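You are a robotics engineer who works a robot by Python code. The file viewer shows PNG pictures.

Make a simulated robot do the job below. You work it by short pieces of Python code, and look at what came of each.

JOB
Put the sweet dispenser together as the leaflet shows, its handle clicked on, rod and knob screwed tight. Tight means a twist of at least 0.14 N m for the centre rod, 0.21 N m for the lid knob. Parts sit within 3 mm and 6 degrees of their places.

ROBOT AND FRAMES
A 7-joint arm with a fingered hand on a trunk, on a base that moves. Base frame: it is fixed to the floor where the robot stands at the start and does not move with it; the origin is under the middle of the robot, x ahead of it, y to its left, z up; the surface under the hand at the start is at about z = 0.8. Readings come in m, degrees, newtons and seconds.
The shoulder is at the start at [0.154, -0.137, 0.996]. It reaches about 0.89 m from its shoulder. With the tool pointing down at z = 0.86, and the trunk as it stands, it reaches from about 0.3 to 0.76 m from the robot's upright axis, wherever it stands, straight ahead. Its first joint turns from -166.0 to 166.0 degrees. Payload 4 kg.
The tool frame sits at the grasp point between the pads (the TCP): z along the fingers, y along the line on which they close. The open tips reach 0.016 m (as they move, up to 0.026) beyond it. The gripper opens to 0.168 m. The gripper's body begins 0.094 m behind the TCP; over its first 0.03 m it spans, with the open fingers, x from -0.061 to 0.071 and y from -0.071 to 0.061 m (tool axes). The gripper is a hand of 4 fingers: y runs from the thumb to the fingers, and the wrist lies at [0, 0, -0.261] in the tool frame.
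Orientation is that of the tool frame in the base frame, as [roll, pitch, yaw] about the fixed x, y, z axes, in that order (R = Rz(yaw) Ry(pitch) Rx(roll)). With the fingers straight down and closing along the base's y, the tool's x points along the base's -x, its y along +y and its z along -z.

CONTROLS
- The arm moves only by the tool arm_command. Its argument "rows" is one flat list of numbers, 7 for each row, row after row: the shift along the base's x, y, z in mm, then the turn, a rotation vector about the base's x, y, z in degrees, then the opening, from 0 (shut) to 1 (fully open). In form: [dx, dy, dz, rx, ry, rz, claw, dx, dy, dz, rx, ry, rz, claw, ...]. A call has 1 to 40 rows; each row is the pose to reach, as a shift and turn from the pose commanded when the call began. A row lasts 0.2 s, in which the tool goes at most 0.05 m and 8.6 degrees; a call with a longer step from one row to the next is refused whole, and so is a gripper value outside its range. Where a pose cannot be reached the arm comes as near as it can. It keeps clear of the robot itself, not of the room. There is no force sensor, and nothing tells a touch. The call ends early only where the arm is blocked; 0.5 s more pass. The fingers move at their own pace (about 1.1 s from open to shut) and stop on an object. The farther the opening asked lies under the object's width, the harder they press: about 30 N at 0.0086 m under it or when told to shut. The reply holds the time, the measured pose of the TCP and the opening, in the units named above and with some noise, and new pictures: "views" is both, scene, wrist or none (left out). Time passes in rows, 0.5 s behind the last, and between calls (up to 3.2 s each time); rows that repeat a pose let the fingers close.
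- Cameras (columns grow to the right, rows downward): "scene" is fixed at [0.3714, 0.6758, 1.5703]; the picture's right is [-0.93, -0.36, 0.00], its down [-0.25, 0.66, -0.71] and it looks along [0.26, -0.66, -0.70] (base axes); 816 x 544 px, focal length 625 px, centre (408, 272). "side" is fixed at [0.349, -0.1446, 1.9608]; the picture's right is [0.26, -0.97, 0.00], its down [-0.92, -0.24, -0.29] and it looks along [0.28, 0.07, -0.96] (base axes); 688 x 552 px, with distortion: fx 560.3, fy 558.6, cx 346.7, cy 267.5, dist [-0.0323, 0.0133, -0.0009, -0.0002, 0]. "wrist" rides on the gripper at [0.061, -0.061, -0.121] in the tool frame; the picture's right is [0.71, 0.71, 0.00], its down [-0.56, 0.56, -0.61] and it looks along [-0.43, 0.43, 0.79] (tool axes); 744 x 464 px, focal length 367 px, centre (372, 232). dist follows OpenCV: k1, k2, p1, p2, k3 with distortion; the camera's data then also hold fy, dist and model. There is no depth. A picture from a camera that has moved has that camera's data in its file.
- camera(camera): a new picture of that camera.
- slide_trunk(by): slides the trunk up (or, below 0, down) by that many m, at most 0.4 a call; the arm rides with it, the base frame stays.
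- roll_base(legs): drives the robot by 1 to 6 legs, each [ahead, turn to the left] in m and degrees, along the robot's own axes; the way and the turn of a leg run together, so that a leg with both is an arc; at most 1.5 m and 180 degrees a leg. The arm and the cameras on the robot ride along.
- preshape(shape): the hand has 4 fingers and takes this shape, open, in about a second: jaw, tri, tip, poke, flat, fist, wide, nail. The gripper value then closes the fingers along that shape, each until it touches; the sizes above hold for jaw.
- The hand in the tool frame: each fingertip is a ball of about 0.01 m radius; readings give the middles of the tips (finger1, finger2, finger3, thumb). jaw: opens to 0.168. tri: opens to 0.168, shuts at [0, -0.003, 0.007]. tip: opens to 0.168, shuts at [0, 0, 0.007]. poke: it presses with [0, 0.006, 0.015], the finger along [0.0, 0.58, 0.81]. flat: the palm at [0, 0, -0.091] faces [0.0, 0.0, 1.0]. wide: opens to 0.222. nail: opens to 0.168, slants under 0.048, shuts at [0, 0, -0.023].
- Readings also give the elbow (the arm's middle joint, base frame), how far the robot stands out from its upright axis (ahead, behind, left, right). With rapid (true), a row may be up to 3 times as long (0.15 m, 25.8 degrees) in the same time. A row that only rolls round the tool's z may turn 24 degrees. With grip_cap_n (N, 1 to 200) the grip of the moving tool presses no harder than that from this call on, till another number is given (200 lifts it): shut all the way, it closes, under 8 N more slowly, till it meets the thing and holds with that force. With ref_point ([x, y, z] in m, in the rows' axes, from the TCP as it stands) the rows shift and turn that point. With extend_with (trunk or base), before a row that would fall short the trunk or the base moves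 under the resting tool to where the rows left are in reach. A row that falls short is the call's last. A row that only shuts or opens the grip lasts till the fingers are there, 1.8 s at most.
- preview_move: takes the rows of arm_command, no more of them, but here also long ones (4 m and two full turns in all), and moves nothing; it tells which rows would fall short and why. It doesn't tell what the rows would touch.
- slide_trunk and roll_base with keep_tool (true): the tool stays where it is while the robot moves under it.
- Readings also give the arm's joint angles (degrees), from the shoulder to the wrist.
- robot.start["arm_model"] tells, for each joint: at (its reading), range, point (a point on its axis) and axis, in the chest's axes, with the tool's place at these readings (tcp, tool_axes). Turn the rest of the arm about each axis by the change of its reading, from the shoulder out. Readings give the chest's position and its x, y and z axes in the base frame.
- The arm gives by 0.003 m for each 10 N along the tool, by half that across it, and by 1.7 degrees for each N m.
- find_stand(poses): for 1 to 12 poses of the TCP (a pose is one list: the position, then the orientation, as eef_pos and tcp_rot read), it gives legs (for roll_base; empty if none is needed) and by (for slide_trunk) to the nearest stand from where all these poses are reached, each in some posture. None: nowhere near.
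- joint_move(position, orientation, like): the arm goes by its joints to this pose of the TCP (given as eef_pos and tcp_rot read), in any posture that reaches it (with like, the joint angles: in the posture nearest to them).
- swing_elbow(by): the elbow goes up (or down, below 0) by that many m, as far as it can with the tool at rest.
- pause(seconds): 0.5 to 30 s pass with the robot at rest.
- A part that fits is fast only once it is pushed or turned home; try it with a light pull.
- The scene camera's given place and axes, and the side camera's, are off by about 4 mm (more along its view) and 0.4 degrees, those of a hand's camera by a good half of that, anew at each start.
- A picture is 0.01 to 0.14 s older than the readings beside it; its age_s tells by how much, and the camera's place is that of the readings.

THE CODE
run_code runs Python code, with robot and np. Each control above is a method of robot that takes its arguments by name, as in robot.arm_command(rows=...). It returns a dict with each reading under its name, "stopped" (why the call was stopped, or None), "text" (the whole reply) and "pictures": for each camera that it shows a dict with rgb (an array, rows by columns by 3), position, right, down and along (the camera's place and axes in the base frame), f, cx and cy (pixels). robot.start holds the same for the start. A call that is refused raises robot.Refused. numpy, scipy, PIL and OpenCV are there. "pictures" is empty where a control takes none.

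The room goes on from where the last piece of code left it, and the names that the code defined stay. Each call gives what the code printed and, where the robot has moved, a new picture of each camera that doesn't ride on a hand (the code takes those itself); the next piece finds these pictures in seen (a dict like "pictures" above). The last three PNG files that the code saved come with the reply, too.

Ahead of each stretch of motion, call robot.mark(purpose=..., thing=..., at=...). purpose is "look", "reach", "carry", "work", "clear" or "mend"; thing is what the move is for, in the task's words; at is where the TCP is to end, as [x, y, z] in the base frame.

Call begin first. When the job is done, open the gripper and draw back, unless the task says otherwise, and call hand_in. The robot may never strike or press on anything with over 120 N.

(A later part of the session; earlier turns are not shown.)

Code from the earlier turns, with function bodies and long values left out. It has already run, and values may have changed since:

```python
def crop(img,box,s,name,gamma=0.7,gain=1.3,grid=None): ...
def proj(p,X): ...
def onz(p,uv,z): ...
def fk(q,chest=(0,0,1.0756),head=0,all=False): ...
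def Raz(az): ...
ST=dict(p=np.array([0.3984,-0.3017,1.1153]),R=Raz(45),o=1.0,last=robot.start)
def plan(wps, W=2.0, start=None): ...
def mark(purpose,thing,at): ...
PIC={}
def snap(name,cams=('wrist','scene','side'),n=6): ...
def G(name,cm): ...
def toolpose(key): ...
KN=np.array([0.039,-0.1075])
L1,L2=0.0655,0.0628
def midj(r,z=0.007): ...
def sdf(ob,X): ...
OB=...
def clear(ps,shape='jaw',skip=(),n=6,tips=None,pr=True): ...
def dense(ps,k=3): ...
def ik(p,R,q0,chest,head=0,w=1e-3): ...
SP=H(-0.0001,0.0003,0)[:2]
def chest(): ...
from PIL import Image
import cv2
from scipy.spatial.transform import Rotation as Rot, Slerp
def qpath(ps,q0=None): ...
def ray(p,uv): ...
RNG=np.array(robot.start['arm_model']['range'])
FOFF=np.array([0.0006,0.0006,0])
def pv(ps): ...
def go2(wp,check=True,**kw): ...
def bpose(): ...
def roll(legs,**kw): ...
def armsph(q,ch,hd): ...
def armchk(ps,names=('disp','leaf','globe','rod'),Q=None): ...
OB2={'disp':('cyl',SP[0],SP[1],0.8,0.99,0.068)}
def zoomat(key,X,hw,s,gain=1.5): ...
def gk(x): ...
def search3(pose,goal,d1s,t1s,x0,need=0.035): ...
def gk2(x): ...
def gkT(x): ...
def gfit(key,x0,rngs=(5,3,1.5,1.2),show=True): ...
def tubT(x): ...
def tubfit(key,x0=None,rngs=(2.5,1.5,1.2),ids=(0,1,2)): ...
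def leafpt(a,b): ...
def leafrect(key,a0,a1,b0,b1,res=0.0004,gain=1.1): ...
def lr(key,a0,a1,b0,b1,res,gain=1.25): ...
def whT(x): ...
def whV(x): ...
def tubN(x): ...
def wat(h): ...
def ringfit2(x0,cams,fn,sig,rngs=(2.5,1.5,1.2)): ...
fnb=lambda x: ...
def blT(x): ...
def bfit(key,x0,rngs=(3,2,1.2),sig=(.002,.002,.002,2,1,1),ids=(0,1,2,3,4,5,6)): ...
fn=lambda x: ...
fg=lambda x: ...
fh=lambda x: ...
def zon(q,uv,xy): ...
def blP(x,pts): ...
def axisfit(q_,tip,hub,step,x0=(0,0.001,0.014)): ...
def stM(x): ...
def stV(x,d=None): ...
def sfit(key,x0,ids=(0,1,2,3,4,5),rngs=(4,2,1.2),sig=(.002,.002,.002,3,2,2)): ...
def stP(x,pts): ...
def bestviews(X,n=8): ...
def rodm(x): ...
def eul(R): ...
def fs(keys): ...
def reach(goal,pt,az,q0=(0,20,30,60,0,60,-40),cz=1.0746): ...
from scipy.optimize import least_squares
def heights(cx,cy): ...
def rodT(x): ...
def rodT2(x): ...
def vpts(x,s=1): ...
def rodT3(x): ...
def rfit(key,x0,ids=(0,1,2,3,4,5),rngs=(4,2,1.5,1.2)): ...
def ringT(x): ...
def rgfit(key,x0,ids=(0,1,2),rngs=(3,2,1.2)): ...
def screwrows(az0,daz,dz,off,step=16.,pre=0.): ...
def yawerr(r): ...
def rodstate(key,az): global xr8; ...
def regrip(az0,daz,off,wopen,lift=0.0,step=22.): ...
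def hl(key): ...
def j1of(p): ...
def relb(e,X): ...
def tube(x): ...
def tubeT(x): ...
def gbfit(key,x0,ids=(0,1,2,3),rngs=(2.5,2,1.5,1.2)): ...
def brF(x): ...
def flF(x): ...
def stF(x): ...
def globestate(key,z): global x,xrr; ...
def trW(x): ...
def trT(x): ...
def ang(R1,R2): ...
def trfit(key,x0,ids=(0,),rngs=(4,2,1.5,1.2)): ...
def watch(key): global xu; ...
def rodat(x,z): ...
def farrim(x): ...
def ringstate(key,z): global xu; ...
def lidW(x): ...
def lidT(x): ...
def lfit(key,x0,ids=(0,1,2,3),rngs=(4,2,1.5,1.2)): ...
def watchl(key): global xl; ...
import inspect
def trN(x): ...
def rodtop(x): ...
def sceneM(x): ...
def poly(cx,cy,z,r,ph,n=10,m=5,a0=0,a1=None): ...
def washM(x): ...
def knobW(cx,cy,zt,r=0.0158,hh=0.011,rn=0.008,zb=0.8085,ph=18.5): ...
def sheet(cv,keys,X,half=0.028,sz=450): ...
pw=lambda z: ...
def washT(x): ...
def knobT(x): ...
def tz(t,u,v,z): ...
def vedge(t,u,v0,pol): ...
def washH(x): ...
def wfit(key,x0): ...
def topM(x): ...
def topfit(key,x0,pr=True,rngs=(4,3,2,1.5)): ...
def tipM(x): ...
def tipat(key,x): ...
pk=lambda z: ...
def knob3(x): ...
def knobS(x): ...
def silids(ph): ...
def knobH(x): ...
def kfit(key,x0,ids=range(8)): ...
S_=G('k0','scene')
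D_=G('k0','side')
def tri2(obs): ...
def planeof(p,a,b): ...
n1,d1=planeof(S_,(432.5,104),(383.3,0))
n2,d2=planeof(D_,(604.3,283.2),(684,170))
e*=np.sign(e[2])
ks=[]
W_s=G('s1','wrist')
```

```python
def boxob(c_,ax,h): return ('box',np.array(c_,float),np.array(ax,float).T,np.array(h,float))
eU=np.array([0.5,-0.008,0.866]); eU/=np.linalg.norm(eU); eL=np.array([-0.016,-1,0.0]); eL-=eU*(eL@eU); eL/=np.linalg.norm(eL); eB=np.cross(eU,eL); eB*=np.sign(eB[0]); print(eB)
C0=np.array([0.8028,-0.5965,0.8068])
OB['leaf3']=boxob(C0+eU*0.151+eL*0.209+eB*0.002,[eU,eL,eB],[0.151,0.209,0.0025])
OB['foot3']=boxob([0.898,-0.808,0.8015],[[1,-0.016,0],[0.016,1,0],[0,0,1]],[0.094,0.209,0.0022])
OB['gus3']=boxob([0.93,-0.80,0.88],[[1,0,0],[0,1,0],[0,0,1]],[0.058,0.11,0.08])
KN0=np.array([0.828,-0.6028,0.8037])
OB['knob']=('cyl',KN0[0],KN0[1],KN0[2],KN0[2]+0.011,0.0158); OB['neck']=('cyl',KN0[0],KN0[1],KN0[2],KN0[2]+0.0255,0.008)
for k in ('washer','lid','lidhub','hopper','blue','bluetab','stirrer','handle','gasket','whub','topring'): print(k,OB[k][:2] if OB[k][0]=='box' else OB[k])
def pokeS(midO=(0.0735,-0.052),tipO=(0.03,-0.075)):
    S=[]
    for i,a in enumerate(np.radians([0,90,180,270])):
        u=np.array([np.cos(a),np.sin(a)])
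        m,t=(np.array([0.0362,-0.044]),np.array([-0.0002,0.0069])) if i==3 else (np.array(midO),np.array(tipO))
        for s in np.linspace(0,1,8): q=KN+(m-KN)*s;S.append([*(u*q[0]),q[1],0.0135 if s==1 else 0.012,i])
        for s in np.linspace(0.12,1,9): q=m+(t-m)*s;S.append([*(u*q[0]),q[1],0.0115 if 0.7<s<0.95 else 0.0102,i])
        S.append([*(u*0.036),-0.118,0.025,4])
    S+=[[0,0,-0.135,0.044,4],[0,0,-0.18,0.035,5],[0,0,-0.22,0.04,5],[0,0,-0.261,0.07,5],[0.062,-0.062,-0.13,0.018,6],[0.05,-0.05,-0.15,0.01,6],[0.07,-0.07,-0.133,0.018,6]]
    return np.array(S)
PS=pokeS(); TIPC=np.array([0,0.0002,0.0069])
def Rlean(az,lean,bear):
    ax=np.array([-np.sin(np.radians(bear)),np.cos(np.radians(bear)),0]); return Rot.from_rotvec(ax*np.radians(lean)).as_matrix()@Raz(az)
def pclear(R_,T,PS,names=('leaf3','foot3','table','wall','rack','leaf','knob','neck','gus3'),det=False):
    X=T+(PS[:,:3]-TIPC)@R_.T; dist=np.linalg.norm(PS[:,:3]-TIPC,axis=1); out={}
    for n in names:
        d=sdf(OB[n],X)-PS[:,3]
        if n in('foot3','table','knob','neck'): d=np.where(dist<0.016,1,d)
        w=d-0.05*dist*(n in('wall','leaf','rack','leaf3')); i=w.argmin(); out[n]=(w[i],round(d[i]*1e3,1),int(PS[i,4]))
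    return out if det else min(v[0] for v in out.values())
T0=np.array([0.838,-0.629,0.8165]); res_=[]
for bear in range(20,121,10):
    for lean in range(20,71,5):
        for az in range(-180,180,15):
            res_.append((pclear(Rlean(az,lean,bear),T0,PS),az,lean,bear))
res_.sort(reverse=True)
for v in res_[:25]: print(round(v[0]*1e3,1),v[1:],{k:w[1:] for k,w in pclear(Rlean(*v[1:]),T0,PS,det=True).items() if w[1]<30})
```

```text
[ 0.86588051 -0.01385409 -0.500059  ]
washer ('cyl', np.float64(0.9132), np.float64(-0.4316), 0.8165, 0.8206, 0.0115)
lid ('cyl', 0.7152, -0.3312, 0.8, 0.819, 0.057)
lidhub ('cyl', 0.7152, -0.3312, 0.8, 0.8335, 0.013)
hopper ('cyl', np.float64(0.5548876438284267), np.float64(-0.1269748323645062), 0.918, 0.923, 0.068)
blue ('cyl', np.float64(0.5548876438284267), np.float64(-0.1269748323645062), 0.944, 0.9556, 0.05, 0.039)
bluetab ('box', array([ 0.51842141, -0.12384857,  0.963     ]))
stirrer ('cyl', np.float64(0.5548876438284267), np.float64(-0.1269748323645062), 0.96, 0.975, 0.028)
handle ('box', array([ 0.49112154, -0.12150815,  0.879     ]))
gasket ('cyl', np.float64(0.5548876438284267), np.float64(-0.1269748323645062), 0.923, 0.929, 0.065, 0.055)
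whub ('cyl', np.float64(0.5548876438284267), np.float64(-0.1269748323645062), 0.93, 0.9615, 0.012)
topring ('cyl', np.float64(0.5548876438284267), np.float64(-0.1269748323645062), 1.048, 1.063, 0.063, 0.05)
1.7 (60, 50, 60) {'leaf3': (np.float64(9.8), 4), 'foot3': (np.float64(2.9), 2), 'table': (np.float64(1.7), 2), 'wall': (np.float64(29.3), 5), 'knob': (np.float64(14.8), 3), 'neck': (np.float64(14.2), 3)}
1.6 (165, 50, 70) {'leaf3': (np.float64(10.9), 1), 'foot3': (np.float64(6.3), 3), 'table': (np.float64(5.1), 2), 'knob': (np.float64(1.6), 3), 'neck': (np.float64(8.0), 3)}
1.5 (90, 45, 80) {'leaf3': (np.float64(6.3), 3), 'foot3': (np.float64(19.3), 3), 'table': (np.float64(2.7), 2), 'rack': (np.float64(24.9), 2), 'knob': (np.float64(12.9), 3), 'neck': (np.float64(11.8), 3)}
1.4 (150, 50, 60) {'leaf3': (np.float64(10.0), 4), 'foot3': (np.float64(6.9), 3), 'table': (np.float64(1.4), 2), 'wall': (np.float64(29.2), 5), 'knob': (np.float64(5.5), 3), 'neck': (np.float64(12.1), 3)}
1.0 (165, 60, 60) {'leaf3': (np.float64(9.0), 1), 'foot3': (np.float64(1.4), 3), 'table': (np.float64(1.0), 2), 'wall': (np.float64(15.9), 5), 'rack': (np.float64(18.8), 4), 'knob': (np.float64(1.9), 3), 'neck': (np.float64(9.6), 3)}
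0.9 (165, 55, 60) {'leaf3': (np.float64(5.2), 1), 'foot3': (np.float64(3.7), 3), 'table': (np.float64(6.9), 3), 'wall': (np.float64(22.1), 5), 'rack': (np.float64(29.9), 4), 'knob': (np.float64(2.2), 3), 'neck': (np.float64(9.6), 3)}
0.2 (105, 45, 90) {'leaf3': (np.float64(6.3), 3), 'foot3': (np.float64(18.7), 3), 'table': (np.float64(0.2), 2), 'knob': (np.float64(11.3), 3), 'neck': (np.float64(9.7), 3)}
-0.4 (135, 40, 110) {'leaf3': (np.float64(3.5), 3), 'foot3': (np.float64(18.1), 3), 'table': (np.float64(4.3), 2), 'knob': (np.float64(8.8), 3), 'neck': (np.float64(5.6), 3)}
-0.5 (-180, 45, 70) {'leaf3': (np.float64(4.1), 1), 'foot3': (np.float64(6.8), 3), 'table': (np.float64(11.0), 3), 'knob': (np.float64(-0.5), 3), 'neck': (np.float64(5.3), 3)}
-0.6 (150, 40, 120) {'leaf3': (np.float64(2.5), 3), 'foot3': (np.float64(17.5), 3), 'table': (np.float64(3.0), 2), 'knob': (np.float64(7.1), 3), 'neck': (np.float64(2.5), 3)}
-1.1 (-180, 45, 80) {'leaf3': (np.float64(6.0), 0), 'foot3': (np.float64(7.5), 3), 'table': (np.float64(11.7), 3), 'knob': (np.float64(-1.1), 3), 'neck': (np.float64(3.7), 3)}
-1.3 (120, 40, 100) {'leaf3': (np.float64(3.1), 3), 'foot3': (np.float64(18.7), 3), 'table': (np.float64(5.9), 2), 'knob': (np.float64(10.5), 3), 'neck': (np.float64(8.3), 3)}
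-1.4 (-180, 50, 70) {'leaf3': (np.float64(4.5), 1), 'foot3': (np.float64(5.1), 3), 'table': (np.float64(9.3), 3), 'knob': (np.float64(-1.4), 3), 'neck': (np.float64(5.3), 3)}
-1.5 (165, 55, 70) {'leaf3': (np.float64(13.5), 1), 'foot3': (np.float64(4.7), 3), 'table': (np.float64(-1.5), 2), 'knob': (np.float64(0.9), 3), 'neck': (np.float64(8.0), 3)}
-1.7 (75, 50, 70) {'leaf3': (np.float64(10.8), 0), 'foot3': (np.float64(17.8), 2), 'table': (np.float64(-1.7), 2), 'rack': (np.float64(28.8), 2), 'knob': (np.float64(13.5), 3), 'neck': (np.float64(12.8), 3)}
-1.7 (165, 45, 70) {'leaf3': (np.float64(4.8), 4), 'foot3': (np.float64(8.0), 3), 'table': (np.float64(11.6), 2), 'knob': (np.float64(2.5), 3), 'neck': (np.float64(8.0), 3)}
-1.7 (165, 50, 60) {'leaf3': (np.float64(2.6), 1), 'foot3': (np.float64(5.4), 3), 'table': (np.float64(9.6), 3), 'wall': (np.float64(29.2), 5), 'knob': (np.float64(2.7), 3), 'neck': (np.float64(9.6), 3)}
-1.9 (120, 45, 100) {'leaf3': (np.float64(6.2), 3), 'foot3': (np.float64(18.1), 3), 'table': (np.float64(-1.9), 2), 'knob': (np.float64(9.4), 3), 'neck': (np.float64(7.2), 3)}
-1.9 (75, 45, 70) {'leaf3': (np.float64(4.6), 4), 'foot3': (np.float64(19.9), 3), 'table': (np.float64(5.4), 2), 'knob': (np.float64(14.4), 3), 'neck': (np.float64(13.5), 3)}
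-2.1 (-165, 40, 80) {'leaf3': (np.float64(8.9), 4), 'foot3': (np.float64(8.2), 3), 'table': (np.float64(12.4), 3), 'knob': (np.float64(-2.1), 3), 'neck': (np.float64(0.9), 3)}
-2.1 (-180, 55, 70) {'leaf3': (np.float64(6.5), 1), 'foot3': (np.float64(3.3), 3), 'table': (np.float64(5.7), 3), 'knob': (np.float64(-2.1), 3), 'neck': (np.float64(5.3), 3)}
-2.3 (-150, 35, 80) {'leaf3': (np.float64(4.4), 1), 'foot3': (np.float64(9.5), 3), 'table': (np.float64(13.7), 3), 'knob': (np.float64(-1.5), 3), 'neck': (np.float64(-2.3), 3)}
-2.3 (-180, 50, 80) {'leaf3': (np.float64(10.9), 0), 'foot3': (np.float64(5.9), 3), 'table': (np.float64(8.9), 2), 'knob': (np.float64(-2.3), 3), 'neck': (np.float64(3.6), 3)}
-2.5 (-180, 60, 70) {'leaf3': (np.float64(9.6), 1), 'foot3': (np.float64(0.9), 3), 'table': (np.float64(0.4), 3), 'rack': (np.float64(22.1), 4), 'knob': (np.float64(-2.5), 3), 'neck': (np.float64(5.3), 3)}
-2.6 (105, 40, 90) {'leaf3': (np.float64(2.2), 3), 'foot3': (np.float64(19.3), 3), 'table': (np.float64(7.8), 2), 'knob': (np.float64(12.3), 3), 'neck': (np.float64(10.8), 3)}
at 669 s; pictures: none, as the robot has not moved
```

```python
for k in ('washer','lid','lidhub'): OB.pop(k)
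OB['lid']=('cyl',SP[0],SP[1],1.0625,1.078,0.057); OB['lidhub']=('cyl',SP[0],SP[1],1.0625,1.095,0.013)
RH=Rlean(90,45,80); T1=np.array([0.80,-0.50,0.93]); pH=T1-RH@TIPC
wp=[(ST['p']+[0,0,0.012],None,None,0.5),([0.66,-0.27,1.13],Rlean(100,12,80),None,0.9),(pH,RH,None,0.8)]
ps=plan(wp); print(len(ps),pv(ps)[:300]); clear(dense(ps)); armchk(ps,names=('disp','leaf','globe','rod','leaf3','wall'))
ps2=plan(wp+[(T0+[0.02,0.05,0.01]-RH@TIPC,RH,None,0.8),(T0-RH@TIPC,RH,None,0.8)]); print(pv(ps2)[:300]); armchk(ps2,names=('disp','leaf','globe','rod','leaf3','wall'))
```

```text
17 would fall short: row 12, 13, 14, 15, 16, 17 (row 12: joint 5, 6 at its end (1 is at the shoulder); short by 0.028 m and 3.0 degrees; another posture of the arm reaches the last pose; with extend_with the robot looks for a place from which the rows are in reach)
fingertips at the last pose, as now b
clear: rod 17.7(r0,f1), lidhub 27.2(r0,f2), lid 44.2(r0,f2), topring 61.1(r10,f1), globe 67.7(r10,f1), leaf 69.1(r50,f5)
arm: {'disp': (245, 16, 0), 'leaf': (104, 16, 15), 'globe': (207, 16, 10), 'rod': (252, 16, 10), 'leaf3': (154, 16, 14), 'wall': (132, 16, 15)} ik err 57.0 margin [120.  82.  54.  31.   0.   0.  74.] end [ 13. -47.  64.  33. -84. 115. -46.]
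would fall short: row 11, 12, 13, 14, 15, 16, 17, 18, 19, 20, 21, 22 (row 11: joint 5, 6 at its end (1 is at the shoulder); short by 0.01 m and 1.0 degrees; another posture of the arm reaches the last pose; with extend_with the robot looks for a place from which the rows are in reach)
fingertips at 
arm: {'disp': (232, 21, 5), 'leaf': (150, 21, 15), 'globe': (207, 21, 5), 'rod': (262, 21, 5), 'leaf3': (42, 21, 15), 'wall': (97, 21, 15)} ik err 69.5 margin [120.  82.  29.   0.   0.   0.  74.] end [  2. -18.  89.   2. -84. 115. -64.]
at 669 s; pictures: scene, side
```

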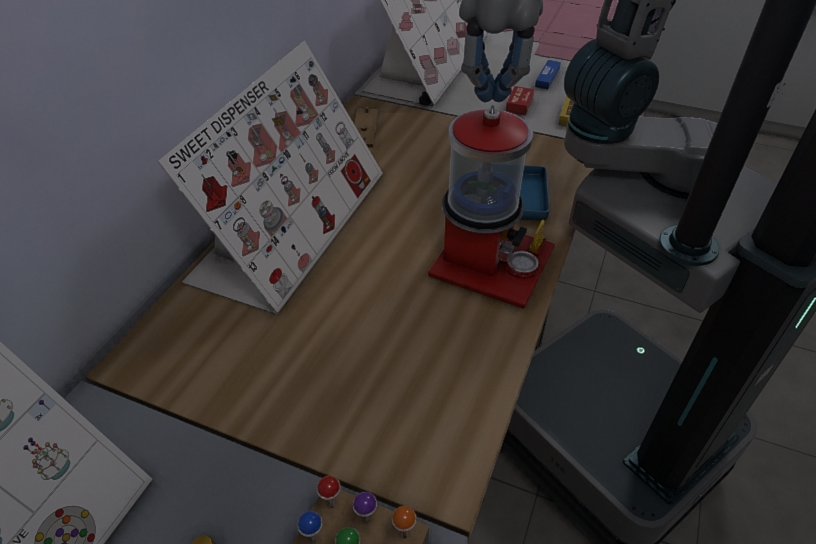

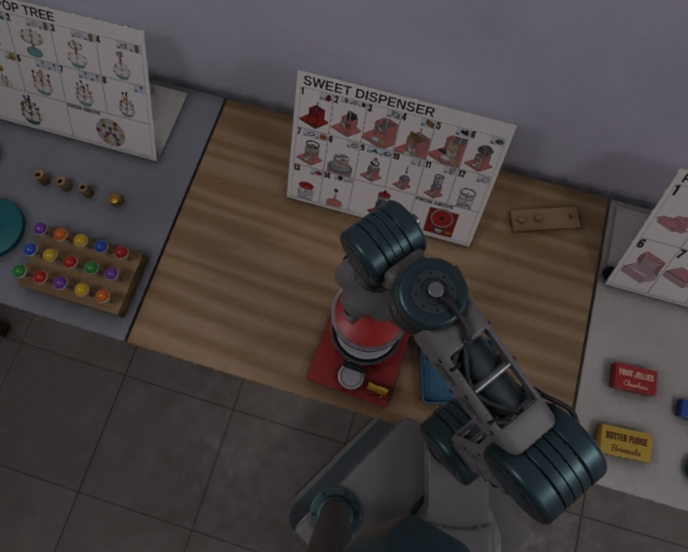

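```python
lo_,hi_=RNG[:,0],RNG[:,1]
def ikall(p,R,ch,hd,n=40,seed=0,mid=2e-2):
    rs=np.random.RandomState(seed); out=[]
    for k in range(n):
        q0=lo_+(hi_-lo_)*(0.15+0.7*rs.rand(7)); q,e=ik(p,R,q0,ch,hd)
        if e<0.5:
            out.append(q)
    return np.array(out)
ch,hd=chest(); print(ch,hd)
Q=ikall(T0-RH@TIPC,RH,ch,hd)
for q in sorted(Q.tolist(),key=lambda q:-np.minimum(q-lo_,hi_-q).min())[:14]:
    q=np.array(q); S=armsph(q,ch,hd); print(q.round(0),'marg',np.minimum(q-lo_,hi_-q).min().round(0),{n:round((sdf(OB2[n] if n in OB2 else OB[n],S[:,:3])-S[:,3]).min()*1e3) for n in ('disp','leaf','globe','rod','leaf3','wall','table')})
print(robot.find_stand(poses=[list(T0-RH@TIPC)+list(Rot.from_matrix(RH).as_euler('xyz',degrees=True))])['text'])
```

```text
[ 0.1934 -0.3273  1.0744] -31.21825428198543
[-56.  35.  79.  39.  64.  38. 162.] marg 10.0 {'disp': 100, 'leaf': 38, 'globe': 57, 'rod': 111, 'leaf3': 85, 'wall': 94, 'table': 95}
[-55.  33.  91.  15.  75.  43. 147.] marg 9.0 {'disp': 97, 'leaf': 26, 'globe': 56, 'rod': 112, 'leaf3': 86, 'wall': 94, 'table': 95}
[  1. -42.  80.  38.  78.  47. 167.] marg 5.0 {'disp': 181, 'leaf': 41, 'globe': 142, 'rod': 197, 'leaf3': 85, 'wall': 94, 'table': 96}
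[-48.  25.  71.  55.  60.  36. 172.] marg 0.0 {'disp': 111, 'leaf': 44, 'globe': 75, 'rod': 127, 'leaf3': 86, 'wall': 94, 'table': 95}
[-48.  25.  71.  55.  60.  36. 172.] marg 0.0 {'disp': 111, 'leaf': 44, 'globe': 75, 'rod': 127, 'leaf3': 86, 'wall': 94, 'table': 95}
[-48.  25.  71.  55.  60.  36. 172.] marg 0.0 {'disp': 111, 'leaf': 44, 'globe': 75, 'rod': 127, 'leaf3': 86, 'wall': 94, 'table': 95}
[-48.  25.  71.  55.  60.  36. 172.] marg 0.0 {'disp': 111, 'leaf': 44, 'globe': 75, 'rod': 127, 'leaf3': 86, 'wall': 94, 'table': 95}
[-48.  25.  71.  55.  60.  36. 172.] marg 0.0 {'disp': 111, 'leaf': 44, 'globe': 75, 'rod': 127, 'leaf3': 86, 'wall': 94, 'table': 95}
[-48.  25.  71.  55.  60.  36. 172.] marg 0.0 {'disp': 111, 'leaf': 44, 'globe': 75, 'rod': 127, 'leaf3': 86, 'wall': 94, 'table': 95}
[-47.  22.  97.   2.  84.  45. 138.] marg 0.0 {'disp': 98, 'leaf': 20, 'globe': 71, 'rod': 127, 'leaf3': 86, 'wall': 94, 'table': 95}
[-48.  25.  71.  55.  60.  36. 172.] marg 0.0 {'disp': 111, 'leaf': 44, 'globe': 75, 'rod': 127, 'leaf3': 86, 'wall': 94, 'table': 95}
[-48.  25.  71.  55.  60.  36. 172.] marg 0.0 {'disp': 111, 'leaf': 44, 'globe': 75, 'rod': 127, 'leaf3': 86, 'wall': 94, 'table': 95}
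[-48.  25.  71.  55.  60.  36. 172.] marg 0.0 {'disp': 111, 'leaf': 44, 'globe': 75, 'rod': 127, 'leaf3': 86, 'wall': 94, 'table': 95}
[-48.  25.  71.  55.  60.  36. 172.] marg 0.0 {'disp': 111, 'leaf': 44, 'globe': 75, 'rod': 127, 'leaf3': 86, 'wall': 94, 'table': 95}
legs: []
by: 0.0
at 669 s; pictures: scene, side
```

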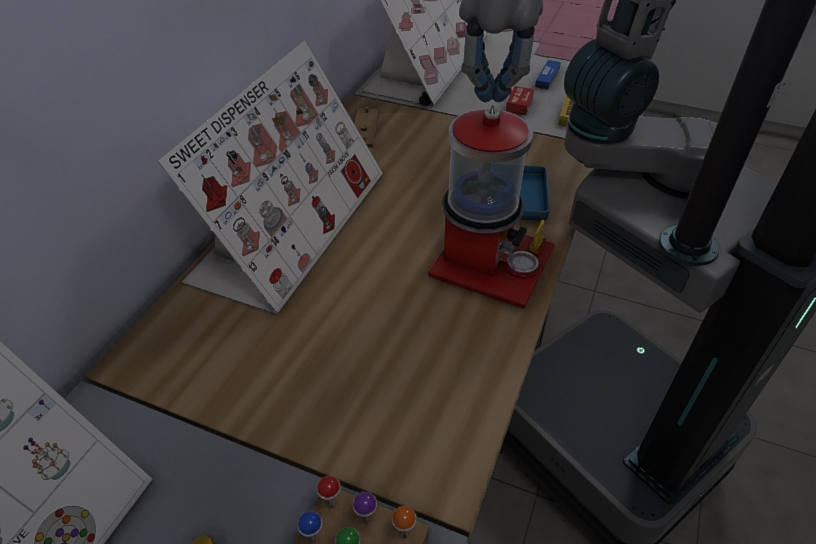

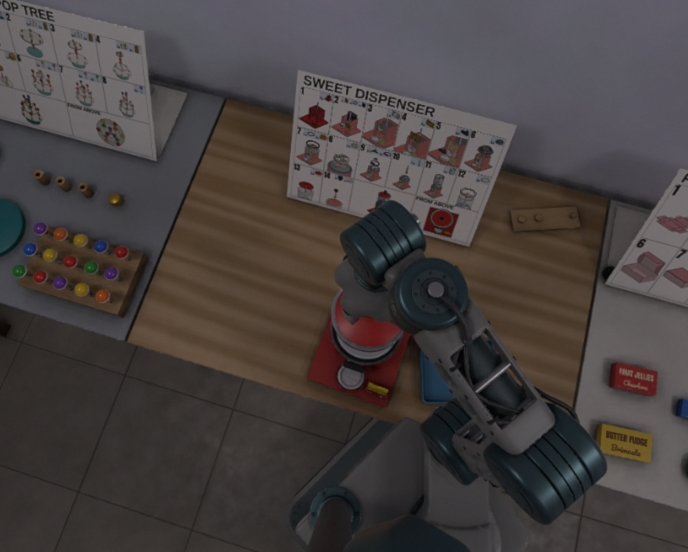

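```python
mark('mend','lid knob',[0.838,-0.629,0.8165])
r=go2([(ST['p']+[0,0,0.012],None,None,0.5),([0.66,-0.29,1.09],Raz(58),None,0.9)])
r=robot.preshape(shape='poke'); print(r['text'][:700]); ST['last']=r
snap('k1')
Image.fromarray(crop(PIC['k1','wrist']['rgb'],(0,0,744,464),1.6,None,grid=40)).save('a.png')
Image.fromarray(zoomat(('k1','scene'),ST['p']+[0,0,0.06],60,7,gain=2)).save('b.png')
```

```text
t 671.0 pos [0.6603, -0.2895, 1.0896] open 0.0001 q [-26.0, -23.4, -12.8, 107.6, -0.8, 85.3, -84.1] err [ 0.3  0.5 -0.4] 0.22
clock: 672.6
eef_pos: [0.6612, -0.289, 1.0895]
tcp_rot: [180.0, -0.1, -166.8]
opening: 0.0001
shape: poke
fingertips: [[0.0198, 0.0007, -0.0237], [0.0006, 0.0197, -0.0229], [-0.0199, -0.0001, -0.0229], [0.0001, 0.0051, 0.0054]]
joint angles: [-26.0, -23.6, -12.7, 107.5, -0.4, 85.4, -84.4]
elbow: [0.3871, -0.3818, 1.3376]
trunk travel left (down, up): [-0.559, 0.031]
robot x, y, heading: [0.1915, -0.3273, -31.2]
stands out: [0.453, 0.255, 0.348, 0.267]
chest position: [0.1934, -0.3273, 1.0744]
chest axes: [[0.8552, -0.5183, 0.0], [0.5183, 0.8552, -0.0001], [0.0001, 0.0001, 1.0]]
at 673 s; pictures: scene, side, a.png, b.png
```

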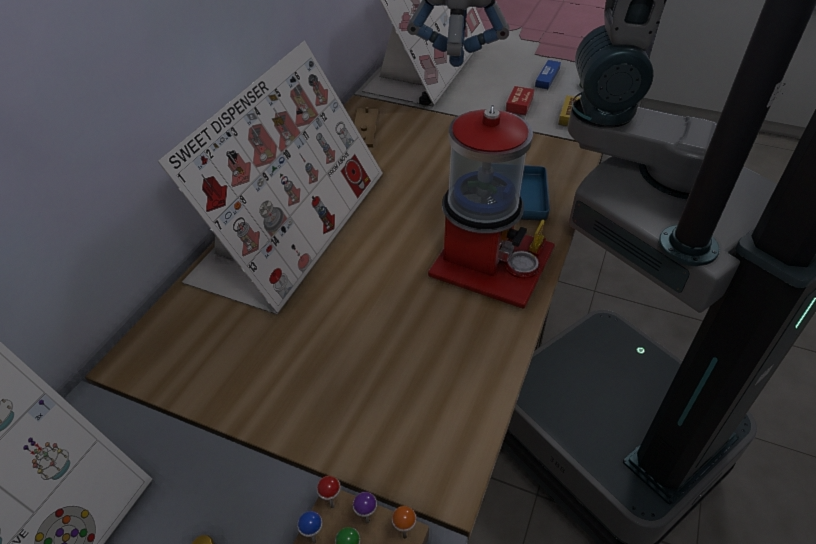

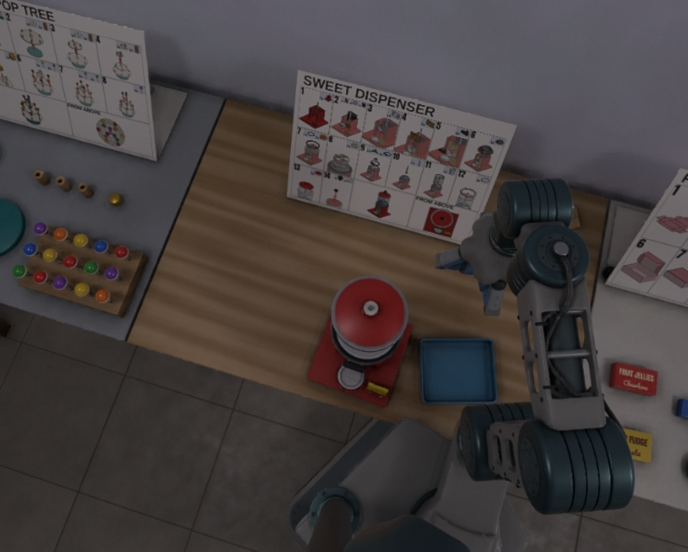

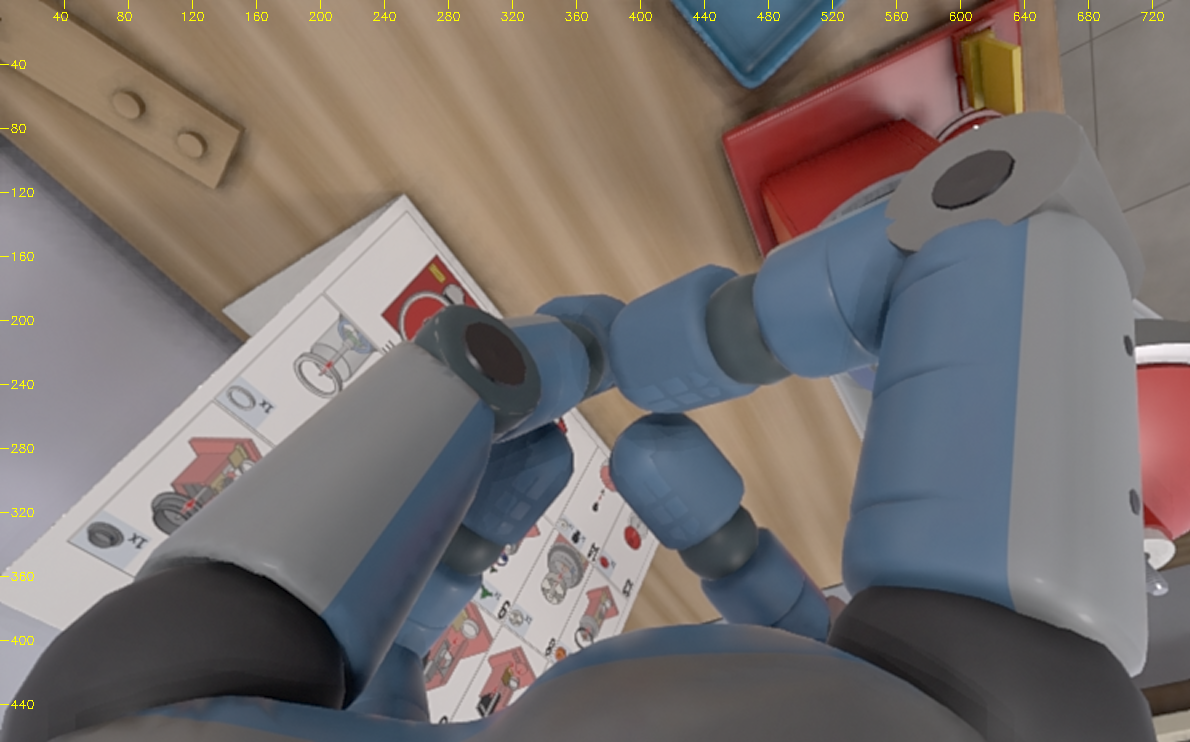

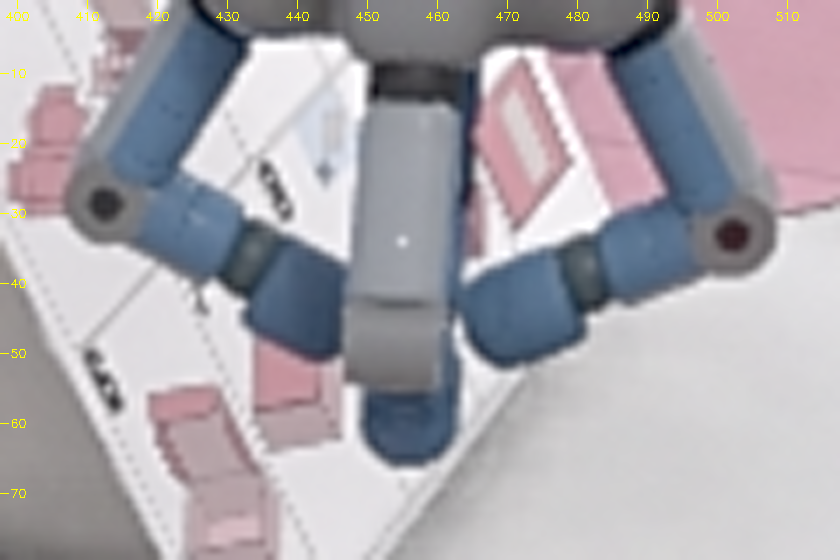

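```python
def pokeS():
    S=[]
    for i,a in enumerate(np.radians([0,90,180,270])):
        u=np.array([np.cos(a),np.sin(a)])
        t=np.array([-0.0051,0.0056]) if i==3 else np.array([0.0198,-0.023]); m=midj(*t)
        for s in np.linspace(0,1,8): q=KN+(m-KN)*s;S.append([*(u*q[0]),q[1],0.0125 if s==1 else 0.012,i])
        for s in np.linspace(0.12,1,9): q=m+(t-m)*s;S.append([*(u*q[0]),q[1],0.0118 if 0.7<s<0.95 else 0.0102,i])
        S.append([*(u*0.036),-0.118,0.025,4])
    S+=[[0,0,-0.135,0.044,4],[0,0,-0.18,0.035,5],[0,0,-0.22,0.04,5],[0,0,-0.261,0.07,5],[0.062,-0.062,-0.13,0.018,6],[0.05,-0.05,-0.15,0.01,6],[0.07,-0.07,-0.133,0.018,6]]
    return np.array(S)
PS=pokeS(); TIPC=np.array([0,0.0051,0.0056]); print(midj(0.0198,-0.023),midj(-0.0051,0.0056))
Pt,Rt=toolpose(('k1','wrist')); p=G('k1','scene'); X=Pt+(PS[:,:3]+FOFF)@Rt.T
im=crop(p['rgb'],(395,0,515,80),10,None,gain=2)
for x_,s_ in zip(X,PS):
    uv=proj(p,x_[None])[0]; d=(x_-p['position'])@np.array(p['along'])
    if s_[4] in(0,2,3): cv2.circle(im,(int((uv[0]-395+.5)*10),int((uv[1]+.5)*10)),int(s_[3]*625/d*10),(0,255,0),1)
Image.fromarray(im).save('a.png')
def search(T,top=8):
    res_=[]
    for bear in range(20,151,10):
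        for lean in range(20,71,5):
            for az in range(-180,180,15):
                res_.append((pclear(Rlean(az,lean,bear),T,PS),az,lean,bear))
    res_.sort(reverse=True)
    for v in res_[:top]: print(round(v[0]*1e3,1),v[1:],{k:(float(w[1]),w[2]) for k,w in pclear(Rlean(*v[1:]),T,PS,det=True).items() if w[1]<30})
for T in ([0.838,-0.629,0.8165],[0.843,-0.624,0.8165],[0.838,-0.619,0.825],[0.842,-0.615,0.825]):
    print(T); search(np.array(T),6)
```

```text
[ 0.07506636 -0.05282398] [ 0.03577169 -0.04207961]
[0.838, -0.629, 0.8165]
-10.3 (135, 55, 130) {'leaf3': (-8.7, 1), 'foot3': (8.1, 2), 'table': (-6.4, 2), 'knob': (-5.3, 2), 'neck': (-9.9, 2)}
-10.8 (135, 50, 130) {'leaf3': (-9.0, 0), 'foot3': (10.7, 2), 'table': (0.5, 2), 'knob': (-2.3, 2), 'neck': (-10.1, 2)}
-11.3 (-30, 45, 130) {'leaf3': (-9.9, 3), 'foot3': (5.9, 0), 'table': (-3.8, 0), 'knob': (-5.6, 0), 'neck': (-8.6, 0)}
-11.4 (-105, 55, 140) {'leaf3': (-9.7, 1), 'foot3': (0.0, 3), 'table': (0.4, 3), 'knob': (-10.7, 3), 'neck': (-10.3, 3)}
-11.4 (150, 55, 140) {'leaf3': (-8.4, 0), 'foot3': (5.7, 2), 'table': (-10.0, 2), 'knob': (-6.9, 2), 'neck': (-11.4, 2)}
-11.4 (-15, 40, 150) {'leaf3': (-9.7, 2), 'foot3': (8.8, 0), 'table': (5.8, 0), 'knob': (-0.8, 0), 'neck': (-1.3, 0)}
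[0.843, -0.624, 0.8165]
-10.5 (165, 65, 60) {'leaf3': (-8.0, 1), 'foot3': (-5.1, 3), 'table': (-8.8, 2), 'wall': (3.0, 5), 'rack': (3.0, 4), 'knob': (-3.0, 2), 'neck': (4.7, 2)}
-10.6 (-30, 60, 60) {'leaf3': (-8.2, 3), 'foot3': (-0.1, 1), 'table': (-9.1, 0), 'wall': (15.6, 5), 'rack': (26.3, 4), 'knob': (-2.1, 0), 'neck': (-3.1, 3)}
-11.1 (-45, 45, 140) {'leaf3': (-9.7, 3), 'foot3': (6.4, 3), 'table': (8.9, 0), 'knob': (-4.5, 3), 'neck': (-9.5, 0)}
-11.1 (-45, 45, 130) {'leaf3': (-9.8, 3), 'foot3': (7.6, 3), 'table': (2.8, 0), 'knob': (-3.7, 0), 'neck': (-8.2, 0)}
-11.3 (-30, 50, 150) {'leaf3': (-9.9, 3), 'foot3': (5.4, 3), 'table': (-1.4, 0), 'knob': (-6.3, 0), 'neck': (-8.6, 0)}
-11.4 (30, 50, 130) {'leaf3': (-10.1, 3), 'foot3': (7.6, 0), 'table': (-2.8, 0), 'knob': (-0.5, 0), 'neck': (-8.2, 1)}
[0.838, -0.619, 0.825]
-5.9 (135, 55, 130) {'leaf3': (-4.3, 1), 'foot3': (17.0, 1), 'table': (2.1, 2), 'knob': (5.5, 2), 'neck': (0.0, 1)}
-6.4 (135, 50, 130) {'leaf3': (-4.7, 0), 'foot3': (19.9, 1), 'table': (9.0, 2), 'knob': (8.1, 2), 'neck': (0.6, 2)}
-6.8 (150, 55, 140) {'leaf3': (-5.1, 3), 'foot3': (18.0, 2), 'table': (-1.5, 2), 'knob': (3.4, 2), 'neck': (-2.0, 2)}
-6.8 (135, 60, 130) {'leaf3': (-5.2, 1), 'foot3': (14.1, 1), 'table': (-4.7, 2), 'knob': (3.0, 2), 'neck': (-0.4, 1)}
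-7.2 (-165, 50, 110) {'leaf3': (-5.6, 1), 'foot3': (14.6, 3), 'table': (4.0, 2), 'knob': (2.9, 2), 'neck': (-4.0, 3)}
-7.2 (150, 50, 140) {'leaf3': (-5.5, 0), 'foot3': (20.6, 2), 'table': (5.7, 2), 'knob': (6.2, 2), 'neck': (-1.6, 2)}
[0.842, -0.615, 0.825]
-6.3 (-180, 70, 70) {'leaf3': (-2.6, 1), 'foot3': (3.7, 3), 'table': (-5.5, 3), 'rack': (0.2, 4), 'leaf': (19.8, 5), 'knob': (0.9, 3), 'neck': (6.5, 2)}
-6.7 (-135, 45, 50) {'leaf3': (-4.6, 2), 'foot3': (15.0, 0), 'table': (17.4, 0), 'wall': (7.6, 5), 'rack': (24.0, 6), 'knob': (4.7, 3), 'neck': (2.4, 3)}
-6.9 (150, 60, 60) {'leaf3': (-3.9, 1), 'foot3': (10.6, 3), 'table': (-6.9, 2), 'wall': (8.5, 5), 'rack': (28.1, 4), 'knob': (7.7, 2), 'neck': (11.3, 1)}
-7.1 (-30, 65, 60) {'leaf3': (-4.6, 3), 'foot3': (8.7, 1), 'table': (-7.1, 0), 'wall': (11.1, 5), 'rack': (20.3, 1), 'knob': (6.8, 0), 'neck': (1.3, 3)}
-7.2 (-120, 50, 70) {'leaf3': (-5.5, 2), 'foot3': (13.1, 3), 'table': (14.4, 0), 'rack': (9.7, 6), 'knob': (1.8, 3), 'neck': (-2.5, 3)}
-7.3 (135, 50, 60) {'leaf3': (-5.4, 1), 'foot3': (16.0, 3), 'table': (-1.2, 2), 'wall': (21.2, 5), 'knob': (12.1, 2), 'neck': (10.7, 1)}
at 673 s; pictures: a.png
```

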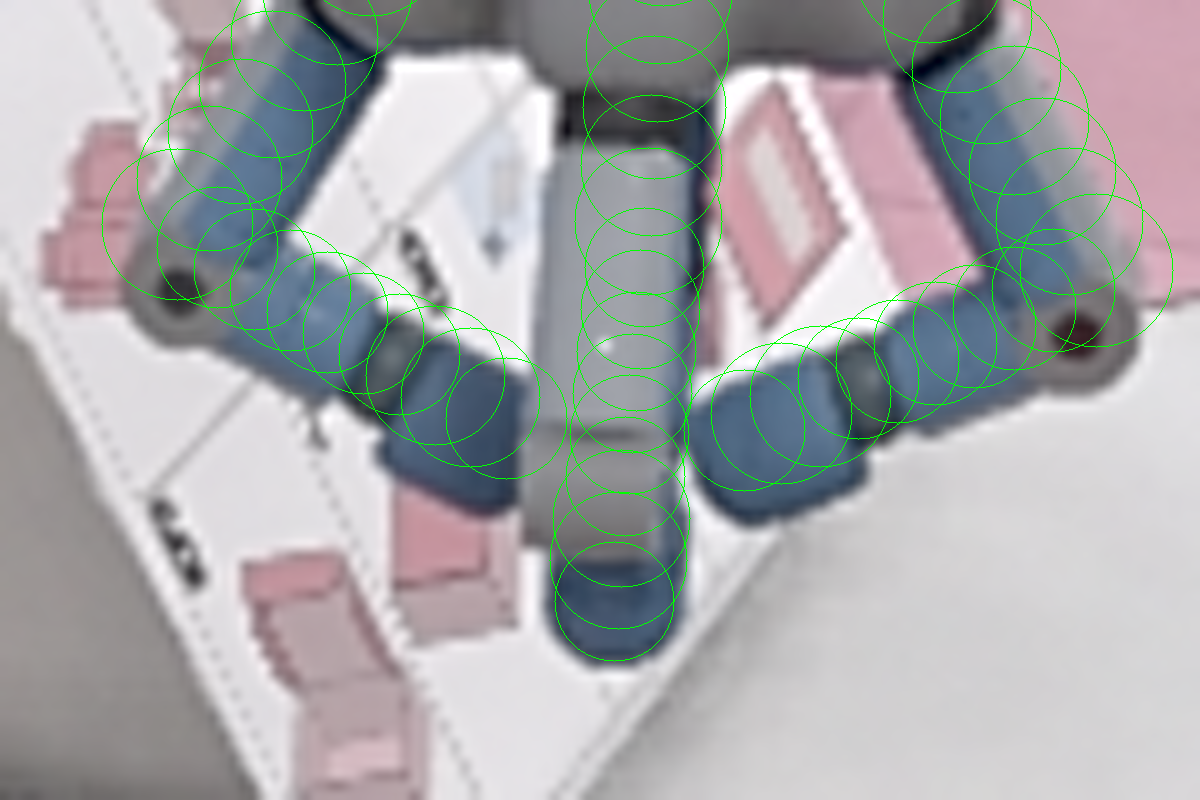

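```python
def handS(tips):
    S=[]
    for i,a in enumerate(np.radians([0,90,180,270])):
        u=np.array([np.cos(a),np.sin(a)]); t=np.array(tips[i]); m=midj(*t); d=(t-m)/np.linalg.norm(t-m); nd=np.array([d[1],-d[0]])
        for s in np.linspace(0,1,6): q=KN+(m-KN)*s;S.append([*(u*q[0]),q[1],0.0135 if s==1 else 0.012,i])
        for s in np.linspace(0.12,1,9): q=m+(t-m)*s+(nd*0.001 if 0.7<s<0.95 else 0);S.append([*(u*q[0]),q[1],0.0118 if 0.7<s<0.95 else 0.0102,i])
        S.append([*(u*0.036),-0.118,0.025,4])
    S+=[[0,0,-0.135,0.044,4],[0,0,-0.18,0.035,5],[0,0,-0.22,0.04,5],[0,0,-0.261,0.07,5],[0.062,-0.062,-0.13,0.018,6],[0.05,-0.05,-0.15,0.01,6],[0.07,-0.07,-0.133,0.018,6]]
    return np.array(S)
def tipc(tips,i): a=np.radians(90*i); return np.array([np.cos(a)*tips[i][0],np.sin(a)*tips[i][0],tips[i][1]])
NM=('leaf3','foot3','table','wall','rack','leaf','knob','neck','gus3')
def vclear(Rs,T,S,tc_,det=False):
    X=T+np.einsum('nij,kj->nki',Rs,S[:,:3]-tc_); dist=np.linalg.norm(S[:,:3]-tc_,axis=1); out={}
    for n in NM:
        d=sdf(OB[n],X.reshape(-1,3)).reshape(len(Rs),-1)-S[:,3]
        if n in('foot3','table','knob','neck'): d=np.where(dist<0.02,1,d)
        w=d-0.05*dist*(n in('wall','leaf','rack','leaf3')); out[n]=w.min(1)
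        if det: i=w[0].argmin(); out[n]=(float(round(d[0,i]*1e3,1)),int(S[i,4]))
    return {k:v for k,v in out.items() if v[0]<30} if det else np.min(list(out.values()),0)
grid_=[(az,lean,bear) for bear in range(0,171,10) for lean in range(0,76,5) for az in range(-180,180,10)]
RS=np.array([Rlean(*g) for g in grid_])
T0=np.array([0.838,-0.629,0.8165])
for nm_,tips in [('jaw%.2f'%o,[(o/2+0.01,0.007)]*4) for o in (0.07,0.10,0.13,0.168)]+[('wide',[(0.121,-0.012)]*4),('flat',[(0.046,0.016)]*4)]:
    S=handS(tips); tc_=tipc(tips,0); v=vclear(RS,T0,S,tc_); print(nm_)
    for b in (30,50,70,90,110,130):
        idx=[i for i,g in enumerate(grid_) if g[2]==b]; j=idx[int(np.argmax(v[idx]))]
        if v[j]>-0.004: print('  ',round(v[j]*1e3,1),grid_[j],vclear(RS[j:j+1],T0,S,tc_,det=True))
```

```text
jaw0.07
   -1.6 (-140, 40, 50) {'leaf3': (5.3, 4), 'foot3': (10.0, 3), 'table': (-0.3, 3), 'knob': (10.3, 0), 'neck': (13.4, 0)}
   0.5 (-120, 35, 70) {'leaf3': (4.5, 1), 'foot3': (15.3, 0), 'table': (0.5, 3), 'knob': (7.6, 0), 'neck': (7.9, 0)}
jaw0.10
   0.4 (-130, 45, 50) {'leaf3': (7.6, 4), 'foot3': (14.1, 0), 'table': (6.8, 3), 'knob': (8.2, 0), 'neck': (10.3, 0)}
   4.4 (-110, 45, 70) {'leaf3': (9.1, 1), 'foot3': (14.1, 0), 'table': (6.8, 3), 'knob': (4.7, 0), 'neck': (4.4, 0)}
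   -2.7 (-100, 40, 90) {'leaf3': (2.0, 1), 'foot3': (16.0, 0), 'table': (-2.7, 3), 'knob': (5.1, 0), 'neck': (-0.1, 0)}
jaw0.13
   -3.6 (-150, 45, 30) {'leaf3': (2.9, 4), 'foot3': (16.6, 0), 'table': (6.8, 3), 'wall': (26.9, 5), 'knob': (11.4, 0), 'neck': (12.5, 0)}
   6.8 (-130, 50, 50) {'leaf3': (13.8, 0), 'foot3': (15.2, 0), 'table': (6.8, 3), 'knob': (7.2, 0), 'neck': (7.4, 0)}
   1.7 (-110, 50, 70) {'leaf3': (10.5, 0), 'foot3': (15.2, 0), 'table': (6.8, 3), 'knob': (4.7, 0), 'neck': (1.7, 0)}
jaw0.17
   0.4 (-150, 50, 30) {'leaf3': (4.1, 0), 'foot3': (18.7, 0), 'table': (6.8, 3), 'wall': (24.4, 5), 'knob': (9.7, 0), 'neck': (6.7, 0)}
   2.9 (-120, 65, 50) {'leaf3': (10.5, 0), 'foot3': (15.6, 0), 'table': (19.8, 0), 'knob': (5.5, 0), 'neck': (2.9, 0)}
   -3.0 (-100, 65, 70) {'leaf3': (1.3, 0), 'foot3': (15.6, 0), 'table': (19.8, 0), 'knob': (4.6, 0), 'neck': (-3.0, 0), 'gus3': (19.0, 1)}
   -1.8 (0, 70, 90) {'leaf3': (8.6, 3), 'foot3': (2.6, 1), 'table': (6.8, 1), 'leaf': (27.8, 5), 'knob': (2.5, 0), 'neck': (-1.8, 0), 'gus3': (5.3, 2)}
wide
   0.3 (-150, 60, 30) {'leaf3': (3.4, 0), 'foot3': (17.8, 0), 'table': (6.8, 3), 'wall': (25.1, 5), 'knob': (7.9, 0), 'neck': (3.9, 0)}
   1.7 (-110, 75, 50) {'leaf3': (9.8, 1), 'foot3': (16.1, 0), 'table': (20.3, 0), 'knob': (5.8, 0), 'neck': (2.1, 0), 'gus3': (6.1, 1)}
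   1.0 (-10, 75, 90) {'leaf3': (9.0, 0), 'foot3': (15.3, 0), 'table': (19.5, 0), 'wall': (23.3, 1), 'knob': (4.7, 0), 'neck': (1.0, 0)}
   -3.3 (20, 70, 110) {'leaf3': (0.9, 0), 'foot3': (15.5, 0), 'table': (6.8, 1), 'wall': (11.0, 2), 'knob': (4.5, 0), 'neck': (-3.3, 0), 'gus3': (12.8, 3)}
flat
   -0.5 (-140, 40, 50) {'leaf3': (7.9, 4), 'foot3': (11.3, 3), 'table': (-0.5, 3), 'knob': (9.8, 0), 'neck': (10.0, 0)}
   0.1 (-120, 35, 70) {'leaf3': (3.8, 0), 'foot3': (16.5, 3), 'table': (0.3, 3), 'knob': (8.3, 0), 'neck': (5.3, 0)}
   -3.3 (-100, 60, 90) {'leaf3': (0.0, 1), 'foot3': (10.5, 0), 'table': (-3.1, 3), 'knob': (-0.5, 0), 'neck': (-3.3, 0)}
at 673 s; pictures: none, as the robot has not moved
```

```python
def ikm(p,R,ch,hd,q0):
    f=lambda q:np.r_[(fk(q,ch,hd)[0]-p)*1000,Rot.from_matrix(fk(q,ch,hd)[1]@R.T).as_rotvec(degrees=True)*3,0.3*((q-(lo_+hi_)/2)/((hi_-lo_)/2))**4]
    s=least_squares(f,np.clip(q0,lo_+.1,hi_-.1),bounds=(lo_,hi_)); return s.x,np.linalg.norm(s.fun[:6])
ch,hd=chest(); best=[]
for bear in (55,60,65,70,75,80):
    bb=None
    for o in (0.09,0.10,0.11,0.12,0.13):
        tips=[(o/2+0.01,0.007)]*4; S=handS(tips); tc_=tipc(tips,0)
        g=[(bear-180+d,lean,bear) for d in range(-8,9,2) for lean in range(38,56,2)]; RS=np.array([Rlean(*x) for x in g])
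        for T in ([0.840,-0.629,0.8165],[0.838,-0.6305,0.8165],[0.843,-0.627,0.8165]):
            v=vclear(RS,np.array(T),S,tc_); j=int(v.argmax())
            if bb is None or v[j]>bb[0]: bb=(v[j],o,g[j],T,RS[j],S,tc_)
    v,o,g,T,R_,S,tc_=bb
    q,e=ikm(np.array(T)-R_@tc_,R_,ch,hd,np.array([-30,0,70,50,60,40,0.])); A_=armsph(q,ch,hd)
    print(round(v*1e3,1),o,g,T,vclear(R_[None],np.array(T),S,tc_,det=True)); print('    ',q.round(0),round(e,1),{n:round((sdf(OB2[n] if n in OB2 else OB[n],A_[:,:3])-A_[:,3]).min()*1e3) for n in ('disp','leaf','globe','leaf3','wall','table')})
```

```text
8.8 0.13 (-123, 48, 55) [0.843, -0.627, 0.8165] {'leaf3': (17.5, 4), 'foot3': (15.7, 0), 'table': (9.6, 3), 'knob': (8.8, 0), 'neck': (9.3, 0)}
     [-29.   1.  72.  49.  84.  50.   1.] 12.5 {'disp': 150, 'leaf': 47, 'globe': 115, 'leaf3': 73, 'wall': 92, 'table': 95}
8.3 0.12 (-118, 46, 60) [0.843, -0.627, 0.8165] {'leaf3': (17.4, 4), 'foot3': (15.4, 0), 'table': (9.3, 3), 'knob': (8.3, 0), 'neck': (8.9, 0)}
     [-28.   0.  73.  46.  84.  50.  -4.] 2.4 {'disp': 153, 'leaf': 50, 'globe': 118, 'leaf3': 67, 'wall': 89, 'table': 95}
7.5 0.12 (-113, 46, 65) [0.843, -0.627, 0.8165] {'leaf3': (13.8, 0), 'foot3': (15.4, 0), 'table': (9.3, 3), 'knob': (7.5, 0), 'neck': (7.5, 0)}
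     [-32.   5.  65.  61.  72.  45.   6.] 0.0 {'disp': 144, 'leaf': 64, 'globe': 112, 'leaf3': 72, 'wall': 99, 'table': 95}
6.2 0.12 (-110, 44, 70) [0.843, -0.627, 0.8165] {'leaf3': (11.5, 0), 'foot3': (16.0, 0), 'table': (6.8, 3), 'knob': (7.3, 0), 'neck': (6.2, 0)}
     [-35.  11.  58.  74.  62.  40.  13.] 0.0 {'disp': 137, 'leaf': 90, 'globe': 104, 'leaf3': 77, 'wall': 117, 'table': 95}
4.5 0.12 (-105, 52, 75) [0.843, -0.627, 0.8165] {'leaf3': (9.7, 1), 'foot3': (13.7, 0), 'table': (6.8, 3), 'knob': (4.5, 0), 'neck': (4.6, 0)}
     [-42.  17.  62.  74.  66.  31.  10.] 0.0 {'disp': 121, 'leaf': 63, 'globe': 88, 'leaf3': 99, 'wall': 123, 'table': 95}
3.2 0.12 (-102, 52, 80) [0.843, -0.627, 0.8165] {'leaf3': (8.5, 1), 'foot3': (13.7, 0), 'table': (4.1, 3), 'knob': (3.9, 0), 'neck': (3.2, 0), 'gus3': (29.6, 1)}
     [-49.  27.  59.  79.  60.  25.  12.] 0.0 {'disp': 109, 'leaf': 79, 'globe': 76, 'leaf3': 106, 'wall': 141, 'table': 95}
at 673 s; pictures: none, as the robot has not moved
```

```python
oH=0.12; tipsH=[(oH/2+0.01,0.007)]*4; SH=handS(tipsH); TC=tipc(tipsH,0)+FOFF
RH=Rlean(-110,45,70); pT=lambda T,R_=None:np.array(T)-(RH if R_ is None else R_)@TC
Th=np.array([0.865,-0.555,0.86]); print(pT(Th),pT([0.843,-0.627,0.8165]))
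st_=dict(p=ST['p'],R=ST['R'],o=1.0)
wp=[([0.74,-0.40,1.03],Rlean(0,12,150),oH,1),([0.79,-0.47,0.96],Rlean(-60,26,115),oH,1),(pT(Th),RH,oH,0.7)]
ext=[(pT([0.862,-0.585,0.825]),None,None,0.4),(pT([0.858,-0.630,0.8175]),None,None,0.3),(pT([0.838,-0.630,0.8165]),None,None,0.3),(pT([0.835,-0.57,0.814]),None,None,0.4),(pT([0.80,-0.53,0.812]),None,None,0.6)]
ps=plan(wp,start=st_); print(len(ps)); ps2=plan(wp+ext,start=st_); print(len(ps2)); print(pv(ps2[:40])[:400])
clear(ps,skip=('rod','hopper')); armchk(ps2,names=('disp','leaf','globe','rod','leaf3','wall'))
```

```text
[ 0.80741244 -0.56601865  0.89994975] [ 0.78541244 -0.63801865  0.85644975]
24
37
every row is in reach
fingertips at the last pose, as now bent (base frame): [[0.766, -0.521, 0.858], [0.759, -0.541, 0.877], [0.732, -0.531, 0.877], [0.745, -0.549, 0.85]]
clear: leaf3 17.5(r21,f1), topring 47.2(r0,f1), table 50.3(r23,f0), lid 50.4(r0,f1), neck 50.4(r23,f0), knob 53.2(r23,f0)
arm: {'disp': (127, 36, 3), 'leaf': (61, 36, 15), 'globe': (93, 36, 7), 'rod': (130, 36, 8), 'leaf3': (181, 36, 15), 'wall': (160, 36, 15)} ik err 0.0 margin [125. 111.  56.  28.  10.  30.  88.] end [-39.   4.  48.  97.  57.  40.  33.]
at 673 s; pictures: scene, side
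```

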